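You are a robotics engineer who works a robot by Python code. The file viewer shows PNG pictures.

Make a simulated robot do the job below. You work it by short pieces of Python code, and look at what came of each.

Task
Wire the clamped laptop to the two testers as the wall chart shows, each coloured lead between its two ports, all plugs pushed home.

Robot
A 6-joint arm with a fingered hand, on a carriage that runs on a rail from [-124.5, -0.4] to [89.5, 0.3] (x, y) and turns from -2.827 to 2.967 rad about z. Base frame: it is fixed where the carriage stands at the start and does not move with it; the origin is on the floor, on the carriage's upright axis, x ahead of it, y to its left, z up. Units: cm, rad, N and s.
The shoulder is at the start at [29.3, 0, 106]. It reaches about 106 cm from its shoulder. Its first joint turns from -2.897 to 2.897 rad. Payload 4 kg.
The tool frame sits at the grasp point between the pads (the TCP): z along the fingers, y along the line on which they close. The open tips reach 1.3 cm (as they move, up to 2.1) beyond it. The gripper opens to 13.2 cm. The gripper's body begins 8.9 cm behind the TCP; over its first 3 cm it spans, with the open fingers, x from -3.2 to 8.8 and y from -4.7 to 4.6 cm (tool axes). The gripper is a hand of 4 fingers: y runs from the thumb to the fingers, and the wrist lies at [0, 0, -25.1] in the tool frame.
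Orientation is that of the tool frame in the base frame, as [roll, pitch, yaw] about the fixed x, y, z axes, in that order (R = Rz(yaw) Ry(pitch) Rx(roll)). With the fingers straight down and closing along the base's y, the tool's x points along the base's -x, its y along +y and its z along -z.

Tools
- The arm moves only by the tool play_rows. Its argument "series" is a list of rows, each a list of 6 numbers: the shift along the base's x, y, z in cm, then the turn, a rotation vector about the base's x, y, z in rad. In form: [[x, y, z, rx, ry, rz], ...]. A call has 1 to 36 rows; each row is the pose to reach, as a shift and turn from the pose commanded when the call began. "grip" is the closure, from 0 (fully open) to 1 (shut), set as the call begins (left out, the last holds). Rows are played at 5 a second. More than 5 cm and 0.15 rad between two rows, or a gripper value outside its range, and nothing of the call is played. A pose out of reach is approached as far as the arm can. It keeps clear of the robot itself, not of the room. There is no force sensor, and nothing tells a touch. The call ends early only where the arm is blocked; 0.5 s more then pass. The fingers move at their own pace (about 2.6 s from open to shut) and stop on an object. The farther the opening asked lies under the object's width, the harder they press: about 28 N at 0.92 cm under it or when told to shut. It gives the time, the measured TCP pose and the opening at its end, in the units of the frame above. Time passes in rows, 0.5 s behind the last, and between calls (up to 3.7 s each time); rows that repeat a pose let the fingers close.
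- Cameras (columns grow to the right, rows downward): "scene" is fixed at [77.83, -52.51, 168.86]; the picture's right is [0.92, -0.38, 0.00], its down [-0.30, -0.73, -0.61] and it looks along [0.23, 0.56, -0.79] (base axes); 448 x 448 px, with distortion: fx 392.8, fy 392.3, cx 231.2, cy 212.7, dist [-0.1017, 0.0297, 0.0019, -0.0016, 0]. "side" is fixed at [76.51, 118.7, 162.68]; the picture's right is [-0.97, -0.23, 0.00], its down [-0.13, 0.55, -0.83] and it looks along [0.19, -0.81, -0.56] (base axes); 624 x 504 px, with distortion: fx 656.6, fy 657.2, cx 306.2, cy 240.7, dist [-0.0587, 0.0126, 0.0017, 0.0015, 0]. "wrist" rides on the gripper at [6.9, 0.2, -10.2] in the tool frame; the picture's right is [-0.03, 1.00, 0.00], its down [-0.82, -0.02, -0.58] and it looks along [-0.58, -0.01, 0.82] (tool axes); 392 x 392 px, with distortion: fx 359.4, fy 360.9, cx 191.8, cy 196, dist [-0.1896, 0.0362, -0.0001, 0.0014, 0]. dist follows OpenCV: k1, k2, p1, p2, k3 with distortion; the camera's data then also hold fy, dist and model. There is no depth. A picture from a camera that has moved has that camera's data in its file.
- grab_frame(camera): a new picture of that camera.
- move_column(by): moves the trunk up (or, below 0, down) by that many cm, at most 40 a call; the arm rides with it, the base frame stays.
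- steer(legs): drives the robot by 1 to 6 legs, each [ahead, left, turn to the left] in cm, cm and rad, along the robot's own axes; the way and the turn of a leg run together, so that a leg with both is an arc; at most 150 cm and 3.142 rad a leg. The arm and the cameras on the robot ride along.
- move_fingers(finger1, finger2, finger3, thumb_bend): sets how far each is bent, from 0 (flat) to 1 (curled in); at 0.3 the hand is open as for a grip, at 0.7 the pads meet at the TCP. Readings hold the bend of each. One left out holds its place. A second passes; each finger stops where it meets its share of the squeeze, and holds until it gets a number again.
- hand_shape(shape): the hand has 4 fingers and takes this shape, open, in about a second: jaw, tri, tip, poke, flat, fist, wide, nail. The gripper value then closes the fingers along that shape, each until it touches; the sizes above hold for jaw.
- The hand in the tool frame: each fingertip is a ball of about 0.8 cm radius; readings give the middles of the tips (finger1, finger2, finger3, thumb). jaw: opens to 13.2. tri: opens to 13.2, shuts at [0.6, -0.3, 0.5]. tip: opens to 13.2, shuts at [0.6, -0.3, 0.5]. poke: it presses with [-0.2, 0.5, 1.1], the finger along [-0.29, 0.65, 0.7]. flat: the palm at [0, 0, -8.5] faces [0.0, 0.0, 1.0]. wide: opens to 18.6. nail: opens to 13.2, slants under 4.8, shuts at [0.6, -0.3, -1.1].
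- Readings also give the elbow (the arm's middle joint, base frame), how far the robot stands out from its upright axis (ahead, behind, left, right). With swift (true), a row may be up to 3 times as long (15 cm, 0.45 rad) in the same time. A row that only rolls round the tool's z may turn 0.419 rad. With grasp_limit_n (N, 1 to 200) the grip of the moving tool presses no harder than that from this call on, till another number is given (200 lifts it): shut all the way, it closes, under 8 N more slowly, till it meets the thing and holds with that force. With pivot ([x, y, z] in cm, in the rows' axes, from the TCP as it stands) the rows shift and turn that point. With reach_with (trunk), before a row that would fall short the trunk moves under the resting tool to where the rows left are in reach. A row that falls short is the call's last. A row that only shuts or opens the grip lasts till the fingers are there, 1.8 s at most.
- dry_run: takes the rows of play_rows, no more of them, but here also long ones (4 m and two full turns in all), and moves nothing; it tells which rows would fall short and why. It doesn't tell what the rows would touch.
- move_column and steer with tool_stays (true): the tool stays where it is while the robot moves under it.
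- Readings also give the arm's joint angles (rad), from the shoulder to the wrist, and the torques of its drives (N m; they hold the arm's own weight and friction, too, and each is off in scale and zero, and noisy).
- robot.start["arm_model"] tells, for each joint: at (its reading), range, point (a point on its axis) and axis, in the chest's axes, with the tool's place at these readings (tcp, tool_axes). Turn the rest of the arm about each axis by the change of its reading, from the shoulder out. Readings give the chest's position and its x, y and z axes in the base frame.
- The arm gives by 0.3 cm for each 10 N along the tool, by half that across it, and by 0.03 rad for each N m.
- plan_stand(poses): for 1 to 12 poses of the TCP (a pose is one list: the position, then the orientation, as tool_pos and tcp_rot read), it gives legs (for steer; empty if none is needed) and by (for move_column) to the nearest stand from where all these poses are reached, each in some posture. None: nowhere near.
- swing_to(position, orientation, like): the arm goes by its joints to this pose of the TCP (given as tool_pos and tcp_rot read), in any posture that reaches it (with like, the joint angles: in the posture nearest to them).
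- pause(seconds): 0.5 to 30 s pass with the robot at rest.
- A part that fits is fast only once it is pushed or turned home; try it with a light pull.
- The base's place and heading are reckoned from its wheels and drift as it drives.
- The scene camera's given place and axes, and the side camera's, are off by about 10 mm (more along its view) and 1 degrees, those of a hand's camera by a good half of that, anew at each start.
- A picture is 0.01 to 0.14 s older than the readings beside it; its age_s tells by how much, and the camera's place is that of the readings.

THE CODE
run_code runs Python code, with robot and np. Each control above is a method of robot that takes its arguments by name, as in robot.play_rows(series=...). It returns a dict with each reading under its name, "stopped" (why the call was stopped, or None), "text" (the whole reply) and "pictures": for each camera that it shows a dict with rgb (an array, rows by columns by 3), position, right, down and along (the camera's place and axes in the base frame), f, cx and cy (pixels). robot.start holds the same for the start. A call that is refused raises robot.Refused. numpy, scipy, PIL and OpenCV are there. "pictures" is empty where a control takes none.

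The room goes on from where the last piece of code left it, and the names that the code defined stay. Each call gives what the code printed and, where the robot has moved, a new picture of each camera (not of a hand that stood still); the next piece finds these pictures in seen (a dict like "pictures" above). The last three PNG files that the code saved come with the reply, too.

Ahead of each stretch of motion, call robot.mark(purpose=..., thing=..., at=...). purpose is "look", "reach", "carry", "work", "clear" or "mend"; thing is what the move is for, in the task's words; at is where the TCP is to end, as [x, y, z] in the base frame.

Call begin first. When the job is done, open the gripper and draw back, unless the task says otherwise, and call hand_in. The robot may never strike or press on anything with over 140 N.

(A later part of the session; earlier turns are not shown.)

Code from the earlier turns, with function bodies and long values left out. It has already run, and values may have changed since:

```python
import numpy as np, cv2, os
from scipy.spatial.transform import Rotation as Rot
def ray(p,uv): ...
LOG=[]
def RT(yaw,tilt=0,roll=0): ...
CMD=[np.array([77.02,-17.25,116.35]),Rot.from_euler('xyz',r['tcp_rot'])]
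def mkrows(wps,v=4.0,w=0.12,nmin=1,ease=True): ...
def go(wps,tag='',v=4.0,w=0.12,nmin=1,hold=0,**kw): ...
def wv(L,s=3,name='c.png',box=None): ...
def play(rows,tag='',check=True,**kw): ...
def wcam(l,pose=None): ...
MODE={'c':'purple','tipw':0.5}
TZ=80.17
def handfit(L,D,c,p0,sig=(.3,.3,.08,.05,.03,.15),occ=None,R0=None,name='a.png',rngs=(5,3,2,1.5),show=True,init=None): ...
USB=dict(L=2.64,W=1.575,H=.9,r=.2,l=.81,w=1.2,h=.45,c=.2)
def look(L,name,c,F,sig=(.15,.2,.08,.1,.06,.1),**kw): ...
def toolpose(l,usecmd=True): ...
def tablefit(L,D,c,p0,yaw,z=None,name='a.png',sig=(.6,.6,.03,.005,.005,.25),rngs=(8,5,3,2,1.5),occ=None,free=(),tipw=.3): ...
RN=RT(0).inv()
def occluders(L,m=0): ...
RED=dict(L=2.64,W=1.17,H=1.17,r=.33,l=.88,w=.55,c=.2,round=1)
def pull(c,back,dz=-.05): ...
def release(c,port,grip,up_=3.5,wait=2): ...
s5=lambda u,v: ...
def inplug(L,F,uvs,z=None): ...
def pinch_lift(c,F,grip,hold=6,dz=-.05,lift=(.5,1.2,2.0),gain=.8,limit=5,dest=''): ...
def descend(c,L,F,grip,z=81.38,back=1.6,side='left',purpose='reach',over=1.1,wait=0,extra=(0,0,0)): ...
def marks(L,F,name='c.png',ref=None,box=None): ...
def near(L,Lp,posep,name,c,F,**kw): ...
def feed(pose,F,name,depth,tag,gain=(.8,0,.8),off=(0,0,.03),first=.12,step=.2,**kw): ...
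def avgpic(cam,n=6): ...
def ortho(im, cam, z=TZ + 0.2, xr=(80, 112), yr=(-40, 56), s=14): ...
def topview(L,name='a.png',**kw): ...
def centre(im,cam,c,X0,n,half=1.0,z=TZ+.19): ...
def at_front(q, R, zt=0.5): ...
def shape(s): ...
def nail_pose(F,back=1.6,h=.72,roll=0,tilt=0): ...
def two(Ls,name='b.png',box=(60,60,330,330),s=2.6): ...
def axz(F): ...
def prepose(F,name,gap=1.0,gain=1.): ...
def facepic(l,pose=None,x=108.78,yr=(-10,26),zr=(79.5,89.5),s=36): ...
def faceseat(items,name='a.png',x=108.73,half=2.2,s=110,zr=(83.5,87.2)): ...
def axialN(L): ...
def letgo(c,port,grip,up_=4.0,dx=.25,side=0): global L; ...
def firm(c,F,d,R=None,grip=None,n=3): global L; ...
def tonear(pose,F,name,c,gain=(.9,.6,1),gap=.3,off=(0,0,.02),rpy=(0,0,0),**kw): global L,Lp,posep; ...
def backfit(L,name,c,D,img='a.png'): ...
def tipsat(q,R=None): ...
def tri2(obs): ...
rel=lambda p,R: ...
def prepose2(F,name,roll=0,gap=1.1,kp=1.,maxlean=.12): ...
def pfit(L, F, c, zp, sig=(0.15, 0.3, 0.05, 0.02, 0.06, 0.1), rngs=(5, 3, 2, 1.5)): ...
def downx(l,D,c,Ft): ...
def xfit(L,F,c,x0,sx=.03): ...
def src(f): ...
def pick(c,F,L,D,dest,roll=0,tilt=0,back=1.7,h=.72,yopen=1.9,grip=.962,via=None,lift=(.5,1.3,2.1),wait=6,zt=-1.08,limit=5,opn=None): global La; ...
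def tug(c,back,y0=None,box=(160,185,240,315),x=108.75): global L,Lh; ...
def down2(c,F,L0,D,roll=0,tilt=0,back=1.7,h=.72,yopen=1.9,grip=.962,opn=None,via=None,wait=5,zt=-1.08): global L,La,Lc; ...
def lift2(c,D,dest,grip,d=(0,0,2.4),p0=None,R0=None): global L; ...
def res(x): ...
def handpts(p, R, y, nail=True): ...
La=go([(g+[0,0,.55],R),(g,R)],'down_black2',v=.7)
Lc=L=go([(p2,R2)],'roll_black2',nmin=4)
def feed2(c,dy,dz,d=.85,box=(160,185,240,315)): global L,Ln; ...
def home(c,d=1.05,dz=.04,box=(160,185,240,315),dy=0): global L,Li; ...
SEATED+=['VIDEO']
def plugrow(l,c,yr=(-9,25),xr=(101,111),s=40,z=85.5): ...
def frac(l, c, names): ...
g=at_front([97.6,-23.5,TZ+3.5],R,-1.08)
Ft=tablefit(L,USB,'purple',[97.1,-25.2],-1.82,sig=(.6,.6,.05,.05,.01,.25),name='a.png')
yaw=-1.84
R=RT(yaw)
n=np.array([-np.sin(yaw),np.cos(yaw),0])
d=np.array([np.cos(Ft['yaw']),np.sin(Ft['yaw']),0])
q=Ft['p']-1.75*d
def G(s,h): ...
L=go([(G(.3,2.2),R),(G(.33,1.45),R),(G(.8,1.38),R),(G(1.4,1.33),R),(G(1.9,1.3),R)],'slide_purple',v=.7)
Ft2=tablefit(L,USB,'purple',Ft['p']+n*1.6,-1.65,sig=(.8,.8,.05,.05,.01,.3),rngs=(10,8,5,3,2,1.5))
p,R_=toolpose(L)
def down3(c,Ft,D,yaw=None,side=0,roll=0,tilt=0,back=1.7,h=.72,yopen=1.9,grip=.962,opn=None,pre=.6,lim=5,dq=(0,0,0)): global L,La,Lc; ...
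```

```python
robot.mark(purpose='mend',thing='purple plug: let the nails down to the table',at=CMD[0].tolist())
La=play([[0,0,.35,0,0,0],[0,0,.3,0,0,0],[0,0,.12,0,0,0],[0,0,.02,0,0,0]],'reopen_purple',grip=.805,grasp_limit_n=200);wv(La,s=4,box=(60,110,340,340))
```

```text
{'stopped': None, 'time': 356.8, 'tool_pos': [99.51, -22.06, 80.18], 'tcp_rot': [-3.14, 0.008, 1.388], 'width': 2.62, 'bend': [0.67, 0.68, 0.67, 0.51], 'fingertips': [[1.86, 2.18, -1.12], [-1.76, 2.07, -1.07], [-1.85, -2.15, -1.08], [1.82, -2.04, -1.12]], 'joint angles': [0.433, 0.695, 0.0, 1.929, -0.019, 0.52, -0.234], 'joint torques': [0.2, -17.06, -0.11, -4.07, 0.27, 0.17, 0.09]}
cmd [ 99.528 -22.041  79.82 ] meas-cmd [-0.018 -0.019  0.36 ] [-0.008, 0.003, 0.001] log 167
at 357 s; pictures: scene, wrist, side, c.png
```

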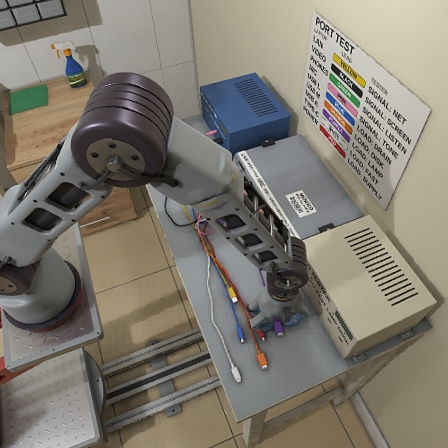

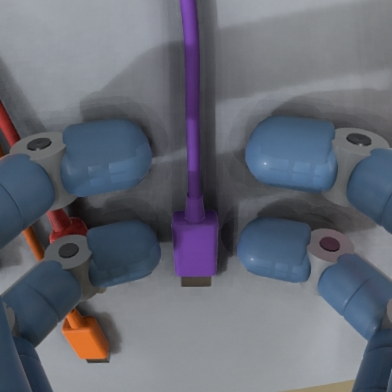

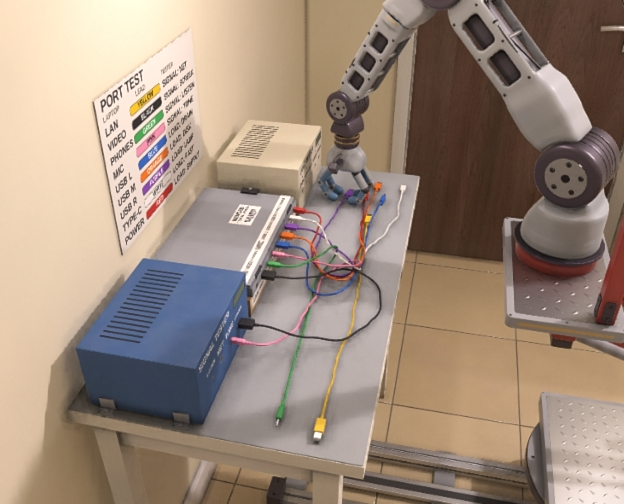

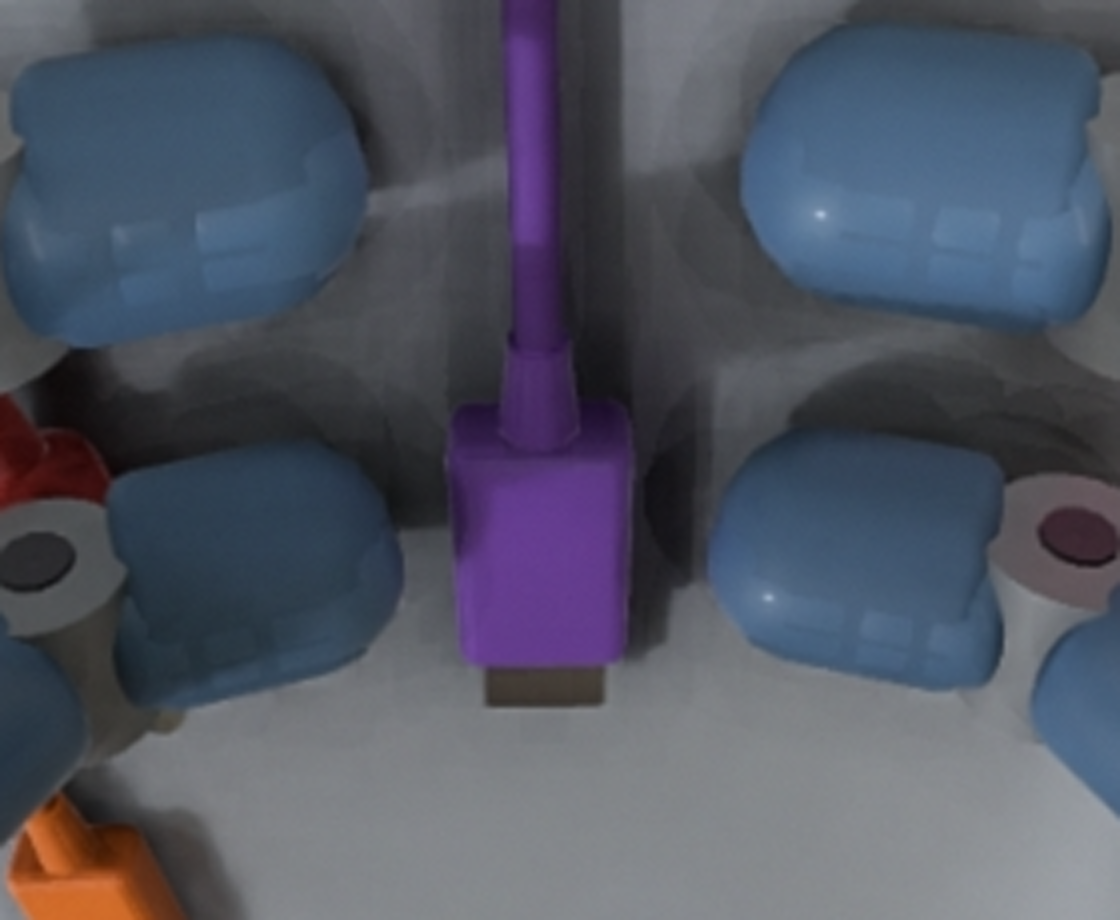

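```python
for i,l in enumerate(LOG):
    if l['tag'].split('_')[0] in('down','close','reopen','slide','level','roll') and 'cmd' in l:
        p,R=toolpose(l);ft=R.apply(np.array(l['r']['fingertips']))+p
        print(i,l['tag'],np.round(l['cmd'][0],2),'dz %.2f'%(p[2]-l['cmd'][0][2]),'tips h',np.round(ft[:,2]-TZ,2),l['r']['joint torques'][1],l['r']['joint torques'][3])
cam=wcam(La)
for nm,uv,z in (('red rear top',(70,228),TZ+1.1),('red relief',(58,212),TZ+.7),('red tip',(102,290),TZ+.6)):
    o,d=ray(cam,np.array(uv,float));print(nm,o+d*(z-o[2])/d[2])
p,R=toolpose(La);print(np.round(handpts(p,R,2.1),2))
```

```text
8 down_purple [102.07  36.07  81.45] dz -0.03 tips h [0.76 0.81 0.73 0.72] -23.21 -8.38
33 down_red [95.22 36.47 79.95] dz 0.04 tips h [0.96 0.93 0.89 0.86] -23.29 -8.54
43 down_orange [95.71 29.52 81.42] dz 0.02 tips h [0.82 0.77 0.75 0.77] -21.21 -7.69
46 down_orange [95.79 29.48 81.38] dz 0.04 tips h [0.72 0.73 0.76 0.68] -21.04 -7.83
53 down_cord [101.36  11.45  81.61] dz 0.05 tips h [1.23 0.83 0.77 1.14] -19.57 -6.35
59 down_orange [95.23 26.95 80.07] dz 0.02 tips h [0.72 0.72 1.3  1.29] -20.53 -7.39
69 down_blue [87.38 37.07 80.02] dz 0.05 tips h [0.75 0.78 1.14 1.13] -19.92 -7.16
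79 down_white [88.91 29.71 80.19] dz -0.02 tips h [1.16 1.1  1.13 1.09] -19.78 -7.02
96 slide_pinkR [100.95 -32.63  79.97] dz -0.02 tips h [0.89 0.79 0.89 0.84] -23.82 -8.83
98 down_pink [101.56 -31.23  79.8 ] dz 0.03 tips h [0.76 0.69 0.76 0.74] -23.85 -9.11
110 down_green [ 99.68 -11.64  80.18] dz -0.01 tips h [1.41 1.34 0.75 0.63] -18.73 -6.16
121 down_pink [99.68 27.23 80.15] dz -0.02 tips h [1.25 1.26 0.69 0.61] -23.07 -8.94
123 level_pink [99.68 27.23 80.25] dz 0.14 tips h [1.45 1.55 1.08 0.96] -21.66 -9.35
132 down_black [83.71 45.63 79.91] dz 0.01 tips h [0.83 0.85 0.8  0.81] -21.7 -8.45
133 close_black [83.71 45.63 79.89] dz -0.07 tips h [0.94 0.88 0.73 1.  ] -22.33 -8.57
142 down_black [ 84.52 -12.62  80.28] dz 0.02 tips h [1.13 1.14 1.33 1.36] -15.58 -3.98
143 close_black [ 84.52 -12.62  80.22] dz 0.07 tips h [1.44 1.1  1.26 1.47] -15.23 -4.53
152 down_black2 [103.64  23.47  80.02] dz 0.04 tips h [0.89 1.04 0.97 0.93] -22.55 -8.32
153 close_black2 [103.64  23.47  80.02] dz 0.12 tips h [1.21 1.01 1.08 1.09] -21.99 -8.69
154 roll_black2 [103.64  23.35  79.88] dz 0.19 tips h [1.13 0.73 1.09 1.19] -20.62 -7.3
164 slide_purple [ 99.97 -22.16  80.39] dz 0.01 tips h [1.31 1.31 1.33 1.28] -21.37 -8.22
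165 down_purple [ 99.53 -22.04  79.82] dz 0.37 tips h [1.08 1.08 1.18 1.12] -16.56 -5.51
166 close_purple [ 99.53 -22.04  79.8 ] dz 0.45 tips h [1.42 1.16 1.24 1.35] -16.58 -5.52
167 reopen_purple [ 99.53 -22.04  79.82] dz 0.36 tips h [1.1  1.08 1.11 1.12] -17.06 -4.07
red rear top [ 95.057 -22.102  81.27 ]
red relief [ 94.675 -21.652  80.87 ]
red tip [ 94.687 -25.887  80.77 ]
[[[101.25 -24.15  81.27]
  [103.14 -24.49  82.38]
  [104.7  -24.76  84.97]
  [102.37 -24.29  88.68]]

 [[ 97.12 -23.39  81.28]
  [ 95.24 -23.04  82.4 ]
  [ 93.7  -22.73  85.01]
  [ 96.07 -23.14  88.7 ]]

 [[101.9  -20.61  81.23]
  [103.79 -20.95  82.35]
  [105.35 -21.22  84.94]
  [103.02 -20.75  88.65]]

 [[ 97.77 -19.85  81.25]
  [ 95.89 -19.5   82.37]
  [ 94.36 -19.19  84.98]
  [ 96.72 -19.6   88.67]]]
at 357 s; pictures: none, as the robot has not moved
```

```python
L=La;Ft3=tablefit(L,USB,'purple',Ft2['p']+n*.4,-1.76,sig=(.5,.5,.05,.05,.01,.2))
yaw=Ft3['yaw'];R=RT(yaw,0,-.14);d=np.array([np.cos(yaw),np.sin(yaw),0]);q=Ft3['p']-1.72*d;q[2]=TZ+.72+.14*2.1-.02;g=at_front(q,R,-1.08)
La=go([(g+[0,0,.15],RT(yaw,0,-.09)),(g,R)],'down_purple',nmin=3)
dz=-.14*(2.1-1.36)-.02
Lc=L=play([[0,0,dz*.6,0,0,0],[0,0,dz,0,0,0]],'close_purple',grip=.962,grasp_limit_n=5);two([La,L]);MODE['tipw']=.2
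F=handfit(L,USB,'purple',[-3.52,0,-.6],sig=(.2,.3,.1,.1,.03,.1),occ=occluders(L),R0=RN*Rot.from_euler('x',.14));print(axz(F))
```

```text
{'L': 2.64, 'W': 1.575, 'H': 0.9, 'r': 0.2, 'l': 0.81, 'w': 1.2, 'h': 0.45, 'c': 0.2} p [ 98.669 -25.534  80.62 ] rpy [ 0.006  0.001 -1.756] sd [0.048 0.014 0.041 0.027 0.008 0.009] rms 0.16
{'stopped': None, 'time': 357.7, 'tool_pos': [99.04, -22.05, 80.18], 'tcp_rot': [-3.005, 0.0, 1.391], 'width': 2.61, 'bend': [0.67, 0.68, 0.66, 0.52], 'fingertips': [[1.86, 2.18, -1.12], [-1.76, 2.07, -1.07], [-1.78, -2.16, -1.0], [1.82, -2.04, -1.12]], 'joint angles': [0.424, 0.74, 0.0, 1.834, -0.052, 0.7, -0.201], 'joint torques': [-0.19, -22.0, -0.49, -8.14, 0.02, -0.02, 0.05]}
cmd [ 99.168 -22.046  80.095] meas-cmd [-0.128 -0.004  0.085] [-0.001, -0.003, 0.005] log 168
{'stopped': None, 'time': 362.9, 'tool_pos': [99.07, -22.06, 80.13], 'tcp_rot': [-3.007, 0.002, 1.391], 'width': 0.91, 'bend': [0.76, 0.73, 0.73, 0.57], 'fingertips': [[1.84, 0.62, -1.32], [-1.69, 1.2, -1.21], [-1.8, -1.08, -1.13], [1.88, -1.21, -1.34]], 'joint angles': [0.424, 0.74, 0.0, 1.834, -0.054, 0.698, -0.199], 'joint torques': [-0.33, -20.45, -0.04, -7.79, 0.02, -0.02, 0.06]}
cmd [ 99.168 -22.046  79.971] meas-cmd [-0.098 -0.014  0.159] [-0.003, -0.005, 0.005] log 169
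in hand p [-3.575 -0.14  -0.634] rpy(level hand) [ 0.252  0.005 -0.016] sd [0.084 0.036 0.073 0.049 0.018 0.022] rms 0.23
-0.6417280521617271
at 365 s; pictures: scene, wrist, side, b.png, a.png
```

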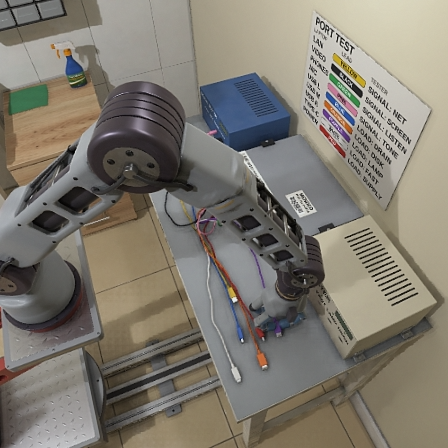

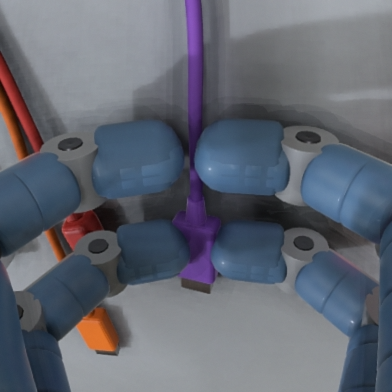

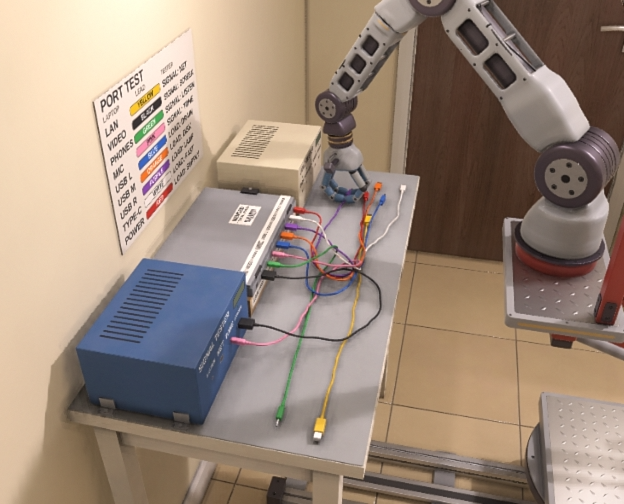

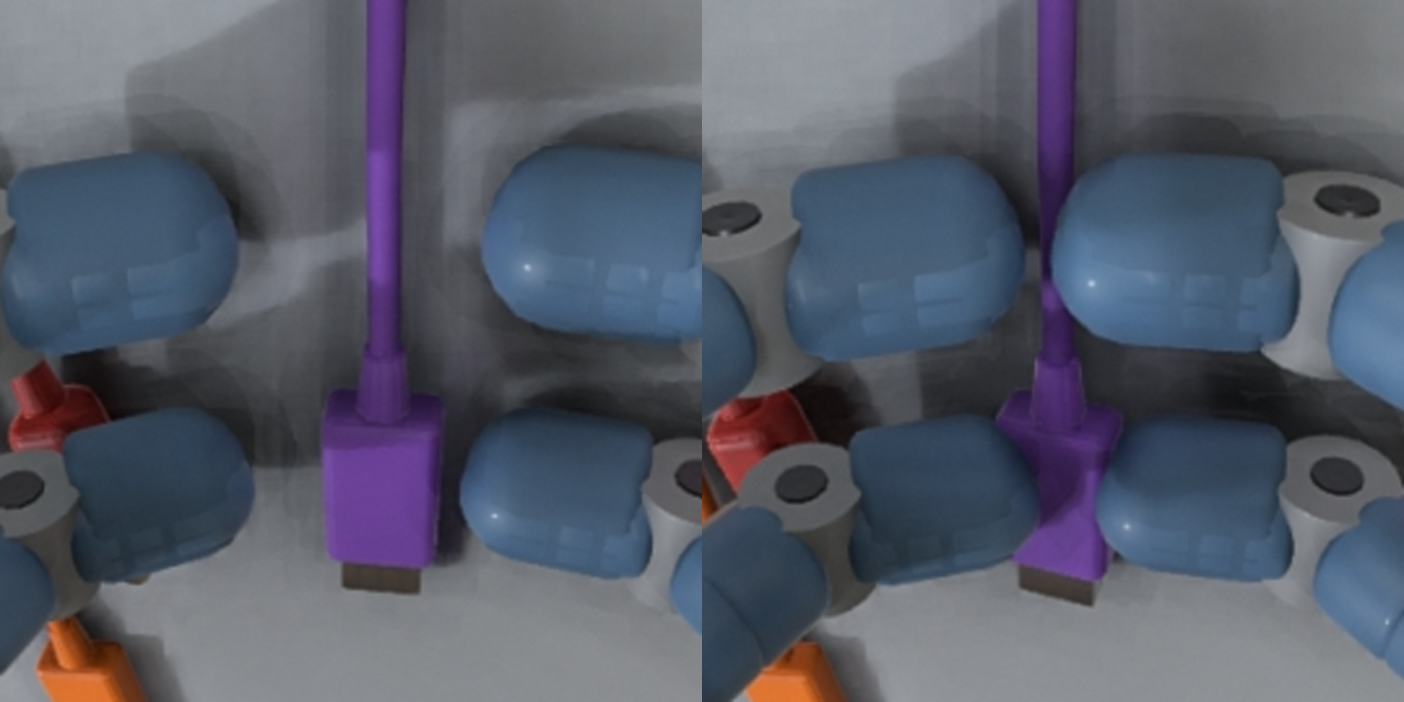

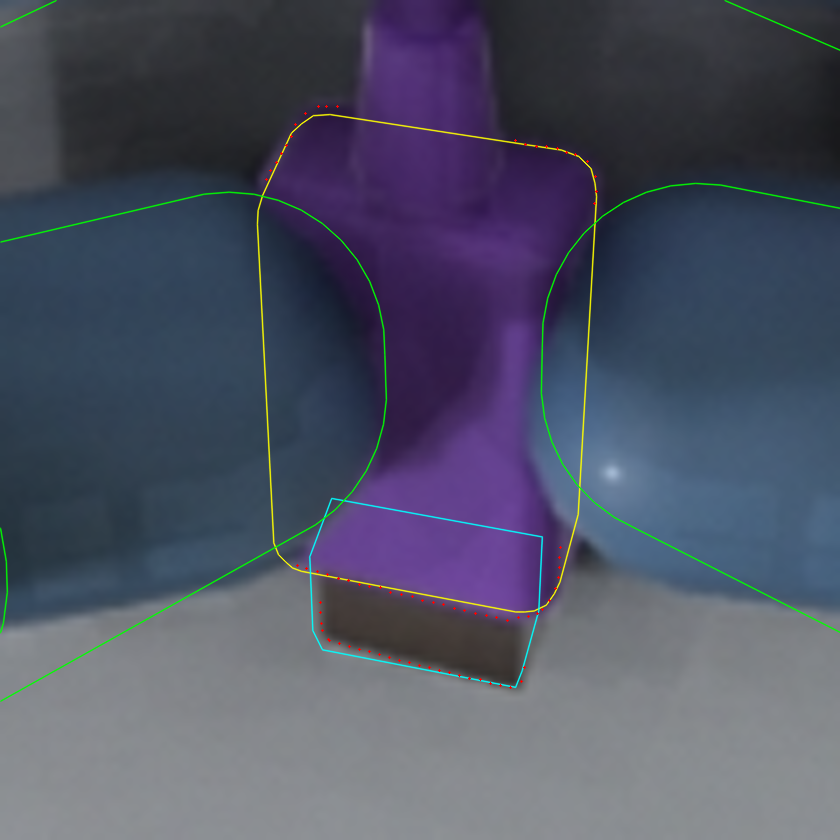

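```python
n=np.array([-np.sin(yaw),np.cos(yaw),0]);robot.mark(purpose='mend',thing='purple plug: slide it clear of the red plug and grip it flat',at=(CMD[0]+1.4*n).tolist())
L=play([list(n*s+[0,0,.2])+[0,0,0] for s in(.4,1.0,1.4)],'slide_purple2')
R=RT(yaw+.1);q=CMD[0]+CMD[1].apply([-1.8,-.1,-.6]);q[2]=TZ+1.15
L=go([(at_front(q,R,-1.08),R)],'open_purple',nmin=4,grip=.8,grasp_limit_n=200)
Ft4=tablefit(L,USB,'purple',q+1.72*d,yaw+.08,sig=(.6,.6,.05,.05,.01,.25),rngs=(10,8,5,3,2,1.5));wv(L)
p,R_=toolpose(L);print('in hand',R_.inv().apply(Ft4['p']-p))
```

```text
{'stopped': None, 'time': 366.8, 'tool_pos': [100.48, -22.25, 80.21], 'tcp_rot': [-3.005, 0.0, 1.391], 'width': 0.85, 'bend': [0.76, 0.74, 0.73, 0.57], 'fingertips': [[1.84, 0.62, -1.32], [-1.81, 1.15, -1.25], [-1.67, -1.3, -1.11], [1.88, -1.21, -1.34]], 'joint angles': [0.419, 0.759, 0.0, 1.787, -0.049, 0.728, -0.197], 'joint torques': [-0.31, -23.14, -0.03, -8.74, -0.02, -0.01, 0.03]}
cmd [100.544 -22.303  80.171] meas-cmd [-0.064  0.053  0.039] [-0.001, -0.003, 0.005] log 170
{'stopped': None, 'time': 367.9, 'tool_pos': [100.39, -22.29, 80.39], 'tcp_rot': [3.138, 0.008, 1.483], 'width': 2.41, 'bend': [0.68, 0.67, 0.68, 0.51], 'fingertips': [[1.76, 2.09, -1.06], [-1.76, 2.11, -1.04], [-1.79, -2.15, -1.1], [1.86, -2.05, -1.14]], 'joint angles': [0.433, 0.7, 0.0, 1.908, -0.01, 0.527, -0.339], 'joint torques': [0.37, -20.6, 0.25, -8.13, 0.12, -0.08, 0.01]}
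cmd [100.351 -22.276  80.24 ] meas-cmd [ 0.039 -0.014  0.15 ] [-0.008, -0.003, -0.003] log 171
{'L': 2.64, 'W': 1.575, 'H': 0.9, 'r': 0.2, 'l': 0.81, 'w': 1.2, 'h': 0.45, 'c': 0.2} p [ 99.884 -25.793  80.627] rpy [-0.001  0.001 -1.723] sd [0.049 0.014 0.043 0.027 0.009 0.009] rms 0.13
in hand [-3.576 -0.139 -0.221]
at 368 s; pictures: scene, wrist, side, a.png, c.png
```

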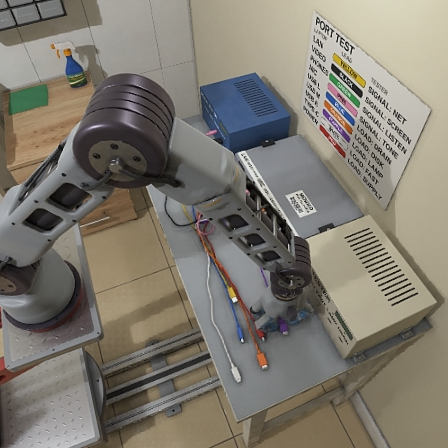

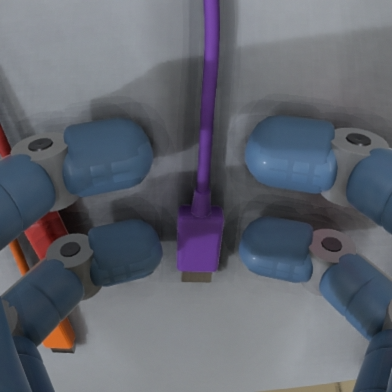

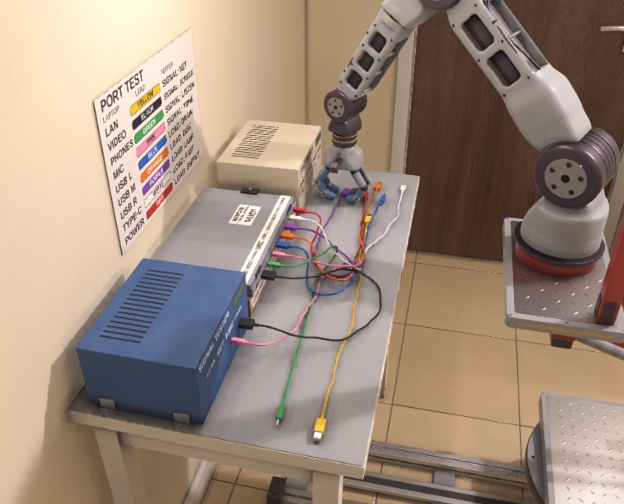

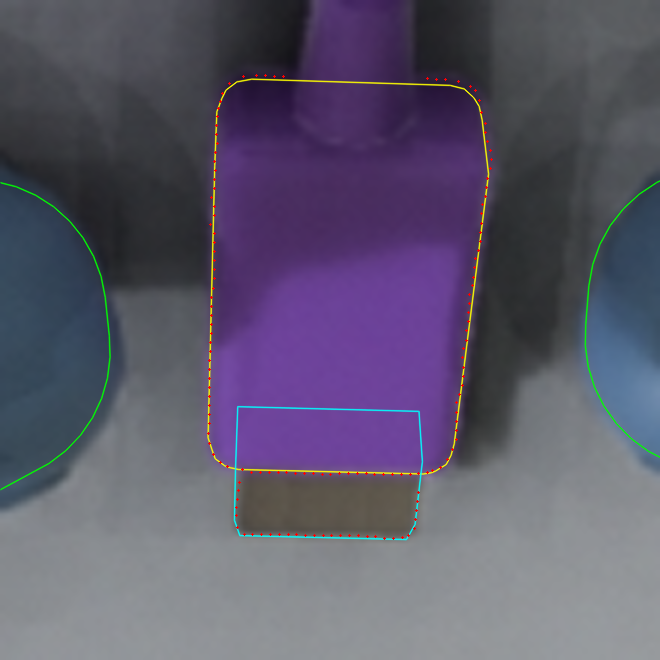

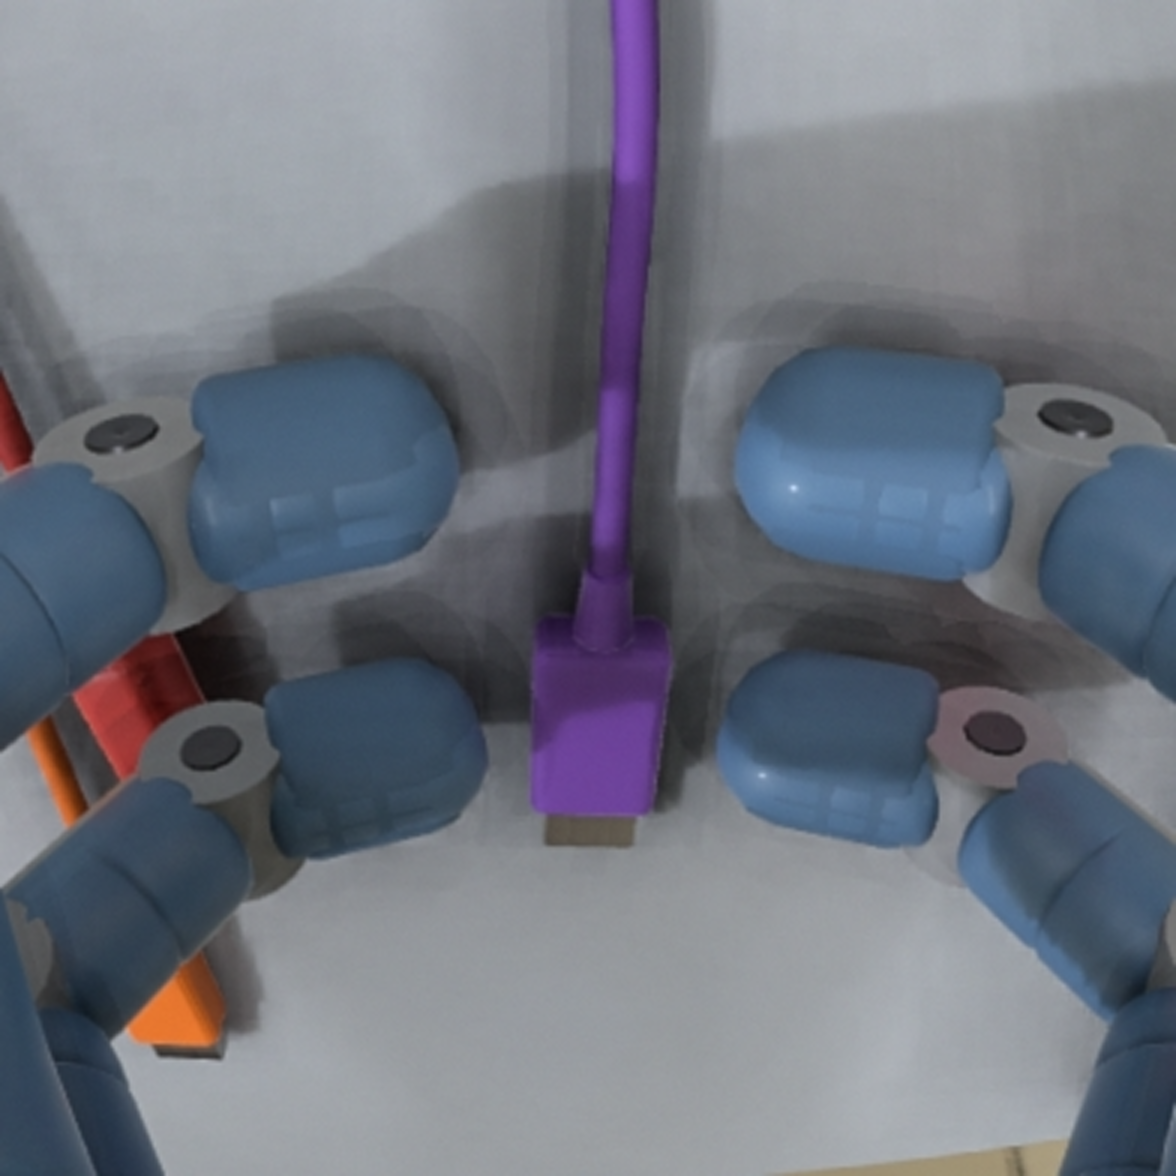

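```python
robot.mark(purpose='reach',thing='purple lead, free plug',at=[100.3,-22.3,79.8])
F=down3('purple',Ft4,USB,h=.74,back=1.7)
```

```text
{'stopped': None, 'time': 368.9, 'tool_pos': [100.44, -22.28, 79.8], 'tcp_rot': [3.139, 0.007, 1.421], 'width': 2.41, 'bend': [0.68, 0.67, 0.68, 0.51], 'fingertips': [[1.76, 2.09, -1.06], [-1.76, 2.11, -1.04], [-1.79, -2.15, -1.1], [1.86, -2.05, -1.14]], 'joint angles': [0.433, 0.71, 0.0, 1.906, -0.01, 0.52, -0.274], 'joint torques': [0.01, -20.77, -0.5, -8.52, 0.06, -0.05, -0.01]}
cmd [100.424 -22.349  79.8  ] meas-cmd [0.016 0.069 0.   ] [-0.007, -0.002, 0.002] log 172
{'stopped': None, 'time': 374.3, 'tool_pos': [100.47, -22.29, 79.79], 'tcp_rot': [3.139, 0.007, 1.423], 'width': 0.99, 'bend': [0.75, 0.72, 0.72, 0.58], 'fingertips': [[1.74, 0.85, -1.33], [-1.76, 1.38, -1.1], [-1.79, -1.37, -1.09], [1.81, -1.09, -1.24]], 'joint angles': [0.433, 0.71, 0.0, 1.906, -0.01, 0.52, -0.276], 'joint torques': [0.03, -21.45, -0.28, -8.54, 0.01, -0.11, 0.03]}
cmd [100.424 -22.349  79.78 ] meas-cmd [0.046 0.059 0.01 ] [-0.007, -0.002, 0.004] log 173
in hand p [-3.49   0.029 -0.809] rpy(level hand) [0.018 0.009 0.002] sd [0.067 0.018 0.057 0.037 0.018 0.015] rms 0.14
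axis z -0.8240700117325198
at 374 s; pictures: scene, wrist, side, b.png, a.png
```

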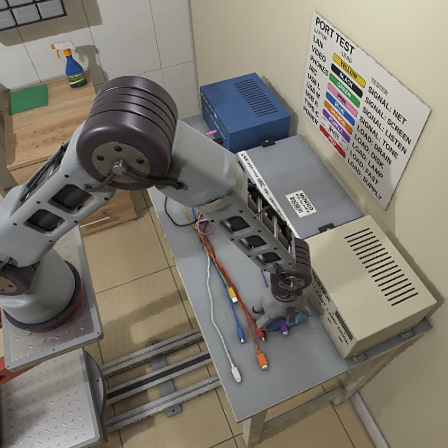

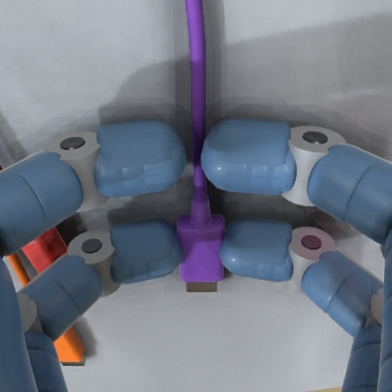

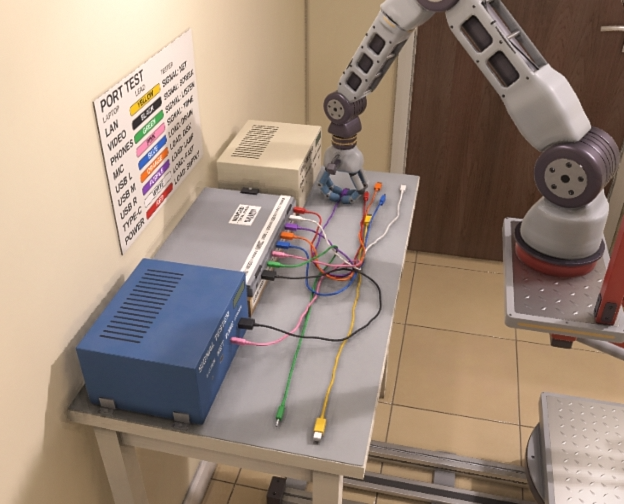

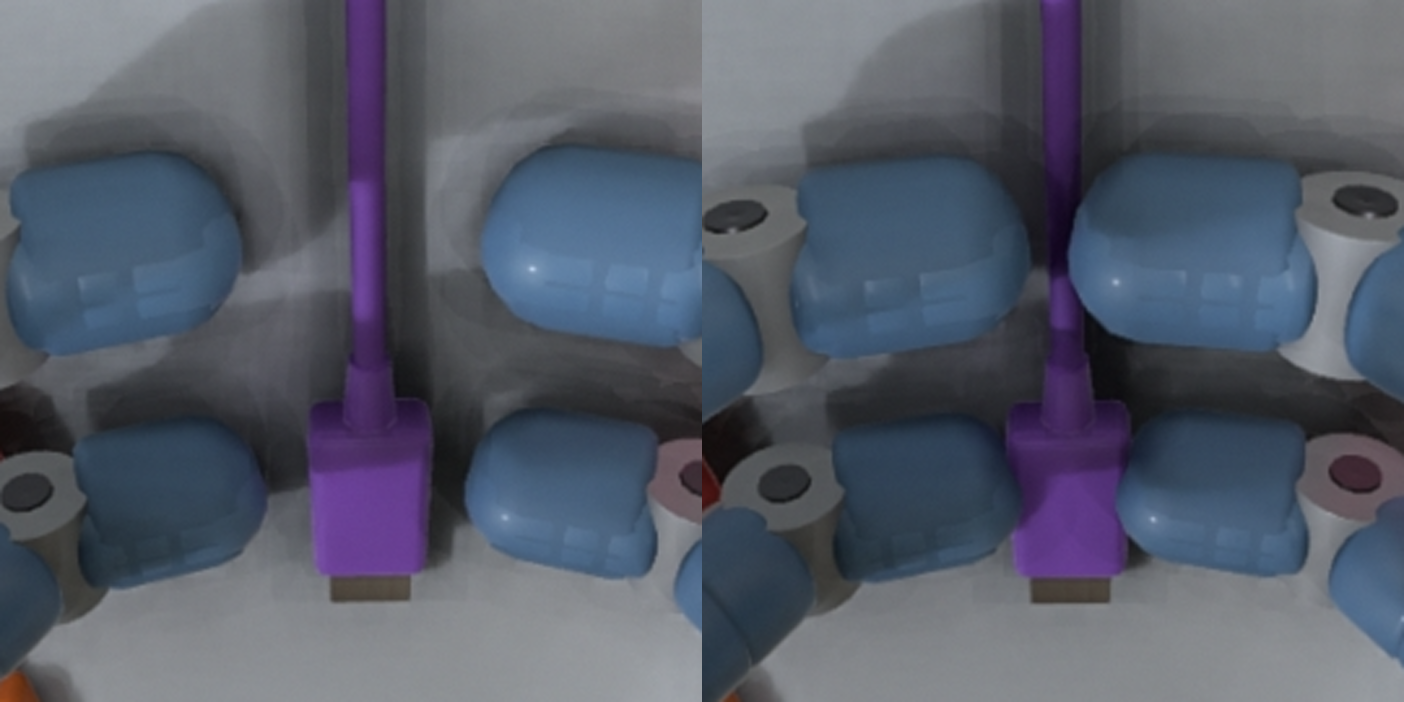

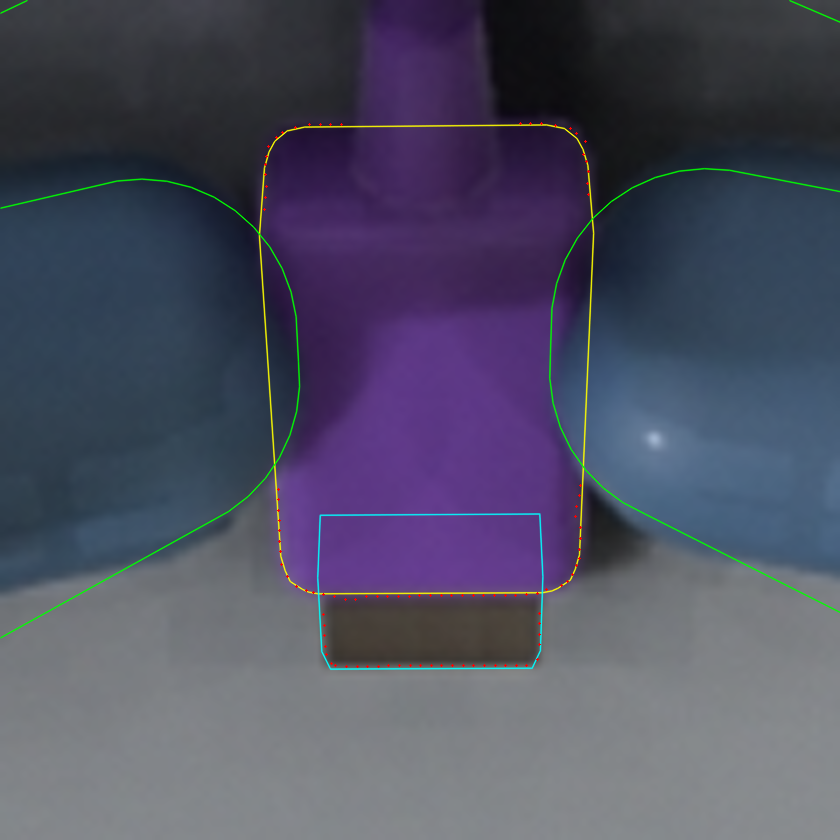

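```python
F=lift2('purple',USB,'LAMP',.962,d=(0,-.3,2.4),p0=[-3.5,0,-.8])
print(prepose2(F,'LAMP',roll=-F['rpy'][0],gap=1.2,maxlean=.04))
```

```text
{'stopped': None, 'time': 375.8, 'tool_pos': [100.4, -22.52, 82.13], 'tcp_rot': [3.139, 0.007, 1.423], 'width': 0.47, 'bend': [0.76, 0.72, 0.71, 0.88], 'fingertips': [[1.84, 0.63, -1.23], [-1.8, 1.36, -0.9], [-1.73, -1.42, -0.83], [1.78, -0.85, -1.24]], 'joint angles': [0.438, 0.668, 0.0, 1.902, -0.009, 0.565, -0.281], 'joint torques': [-0.42, -20.47, -0.13, -9.23, 0.03, -0.01, 0.05]}
cmd [100.424 -22.649  82.18 ] meas-cmd [-0.024  0.129 -0.05 ] [-0.007, -0.002, 0.004] log 174
in hand p [-3.499  0.026 -0.644] rpy(level hand) [0.029 0.012 0.006] sd [0.052 0.014 0.047 0.034 0.019 0.009] rms 0.18
axis z -0.6641005850485839
(array([103.249, -28.846,  84.606]), Rotation.from_matrix(array([[-1.   ,  0.006,  0.012],
                            [ 0.005,  1.   , -0.029],
                            [-0.012, -0.029, -1.   ]])))
at 377 s; pictures: scene, wrist, side, b.png, a.png
```

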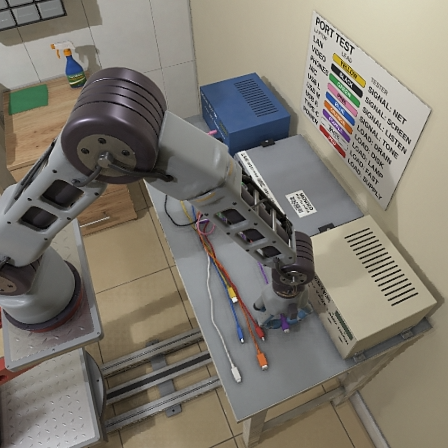

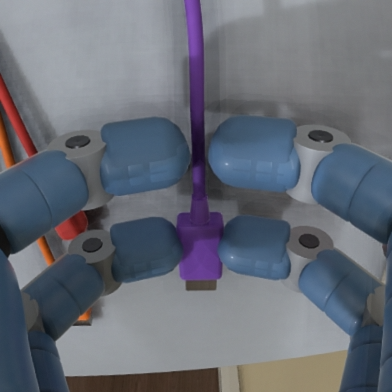

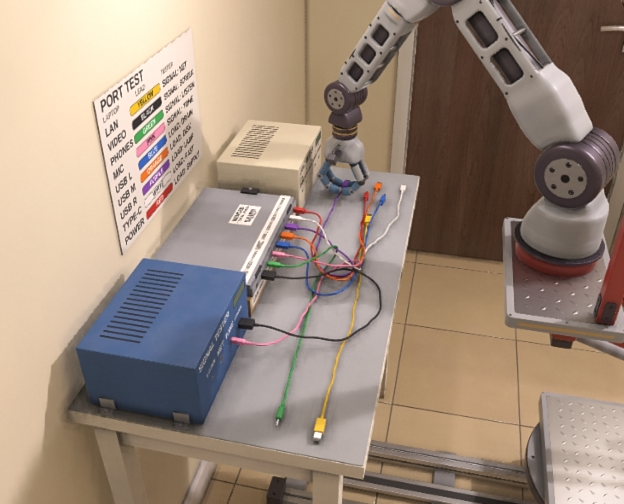

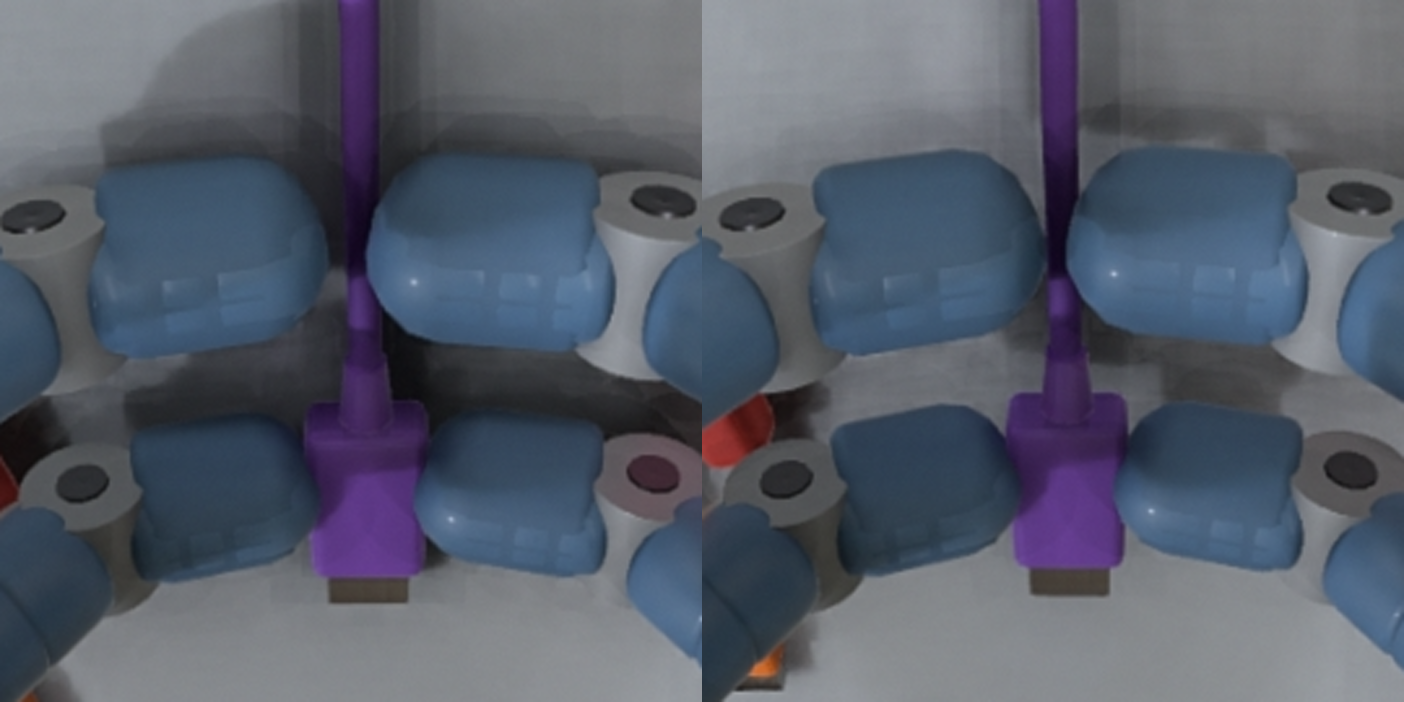

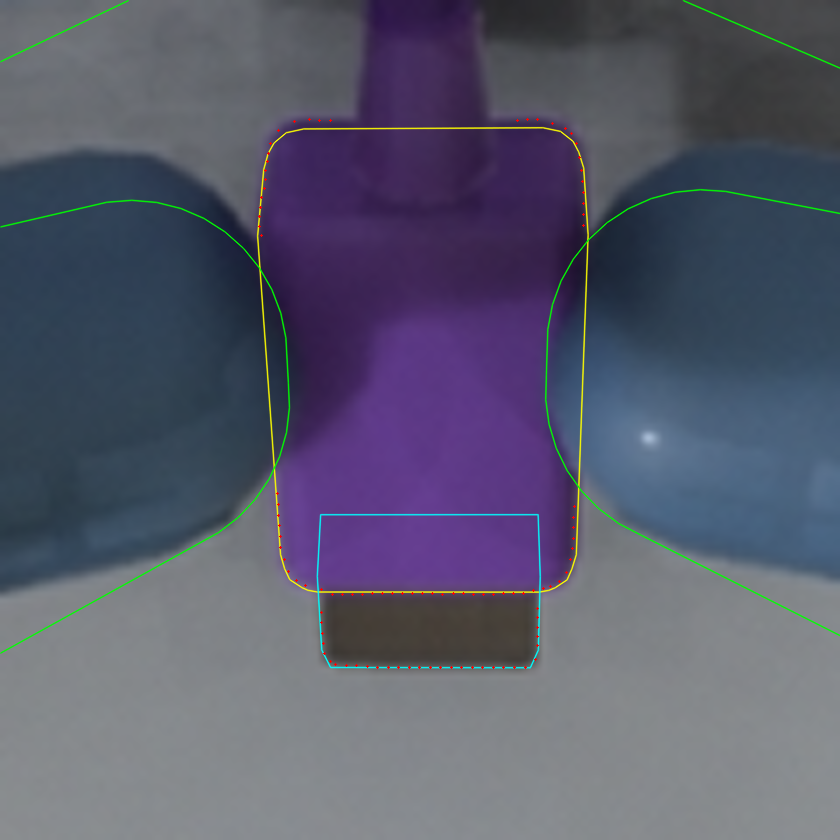

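```python
p1,R1=prepose2(F,'LAMP',roll=-.02,gap=1.2,maxlean=.04)
wps=[([100.2,-25.3,85.2],RT(-1.0)),([100.8,-28.3,85.2],RT(-.2)),(p1,R1)]
rows=mkrows(wps,v=2.5,w=.13)
mx=[]
for r in rows:
    p=CMD[0]+r[:3];R=Rot.from_rotvec(r[3:])*CMD[1];H=handpts(p,R,1.4);H=np.array(H)
    mx.append(H[H[:,2]<93][:,0].max())
print(np.round(mx,1),len(rows));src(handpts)
```

```text
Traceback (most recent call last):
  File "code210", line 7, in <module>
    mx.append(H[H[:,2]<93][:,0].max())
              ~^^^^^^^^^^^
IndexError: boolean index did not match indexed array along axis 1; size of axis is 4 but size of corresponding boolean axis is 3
at 377 s; pictures: none, as the robot has not moved
```

```python
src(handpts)
def maxx(rows,y=1.4):
    mx=[]
    for r in rows:
        p=CMD[0]+r[:3];R=Rot.from_rotvec(r[3:])*CMD[1];H=np.array(handpts(p,R,y)).reshape(-1,3)
        mx.append(H[H[:,2]<93.5][:,0].max())
    return np.round(mx,1)
print(maxx(rows),len(rows))
```

```text
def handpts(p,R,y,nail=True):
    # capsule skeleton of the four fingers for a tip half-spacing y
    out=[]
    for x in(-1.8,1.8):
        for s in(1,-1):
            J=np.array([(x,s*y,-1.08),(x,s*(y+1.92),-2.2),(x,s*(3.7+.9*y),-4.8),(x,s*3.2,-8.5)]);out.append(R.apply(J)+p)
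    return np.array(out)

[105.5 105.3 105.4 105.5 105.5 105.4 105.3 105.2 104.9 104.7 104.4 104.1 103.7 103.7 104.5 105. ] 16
at 377 s; pictures: none, as the robot has not moved
```

```python
L=play(rows,'pre_purple2');MODE['tipw']=.15
pose,F=look(L,'LAMP','purple',F,skip=SEATED)
```

```text
{'stopped': None, 'time': 380.3, 'tool_pos': [103.24, -28.88, 84.56], 'tcp_rot': [-3.128, 0.011, 3.141], 'width': 0.61, 'bend': [0.73, 0.72, 0.72, 0.59], 'fingertips': [[1.87, 1.05, -1.08], [-1.79, 1.25, -0.95], [-1.81, -1.34, -0.98], [1.87, -1.1, -1.1]], 'joint angles': [0.511, 0.707, 0.0, 1.721, -0.01, 0.698, -2.075], 'joint torques': [0.03, -22.1, -0.29, -10.3, 0.0, -0.15, 0.0]}
cmd [103.249 -28.84   84.605] meas-cmd [-0.009 -0.04  -0.045] [0.006, 0.001, 0.005] log 175
in hand p [-3.56   0.011 -0.703] rpy(level hand) [ 0.006 -0.044  0.003] sd [0.065 0.017 0.048 0.03  0.025 0.011] rms 0.15
port fit: tool [103.207 -28.831  84.543] shift [-0.019 -0.089 -0.089] sd [0.074 0.015 0.056] rot [ 0.  0. -0.] dsize [0.003 0.004] n 22 rms 0.21
tip - port [-1.182  0.013  0.068] plug rpy [-0.007 -0.055  0.003] body front - face -1.99
at 382 s; pictures: scene, wrist, side, a.png, b.png
```

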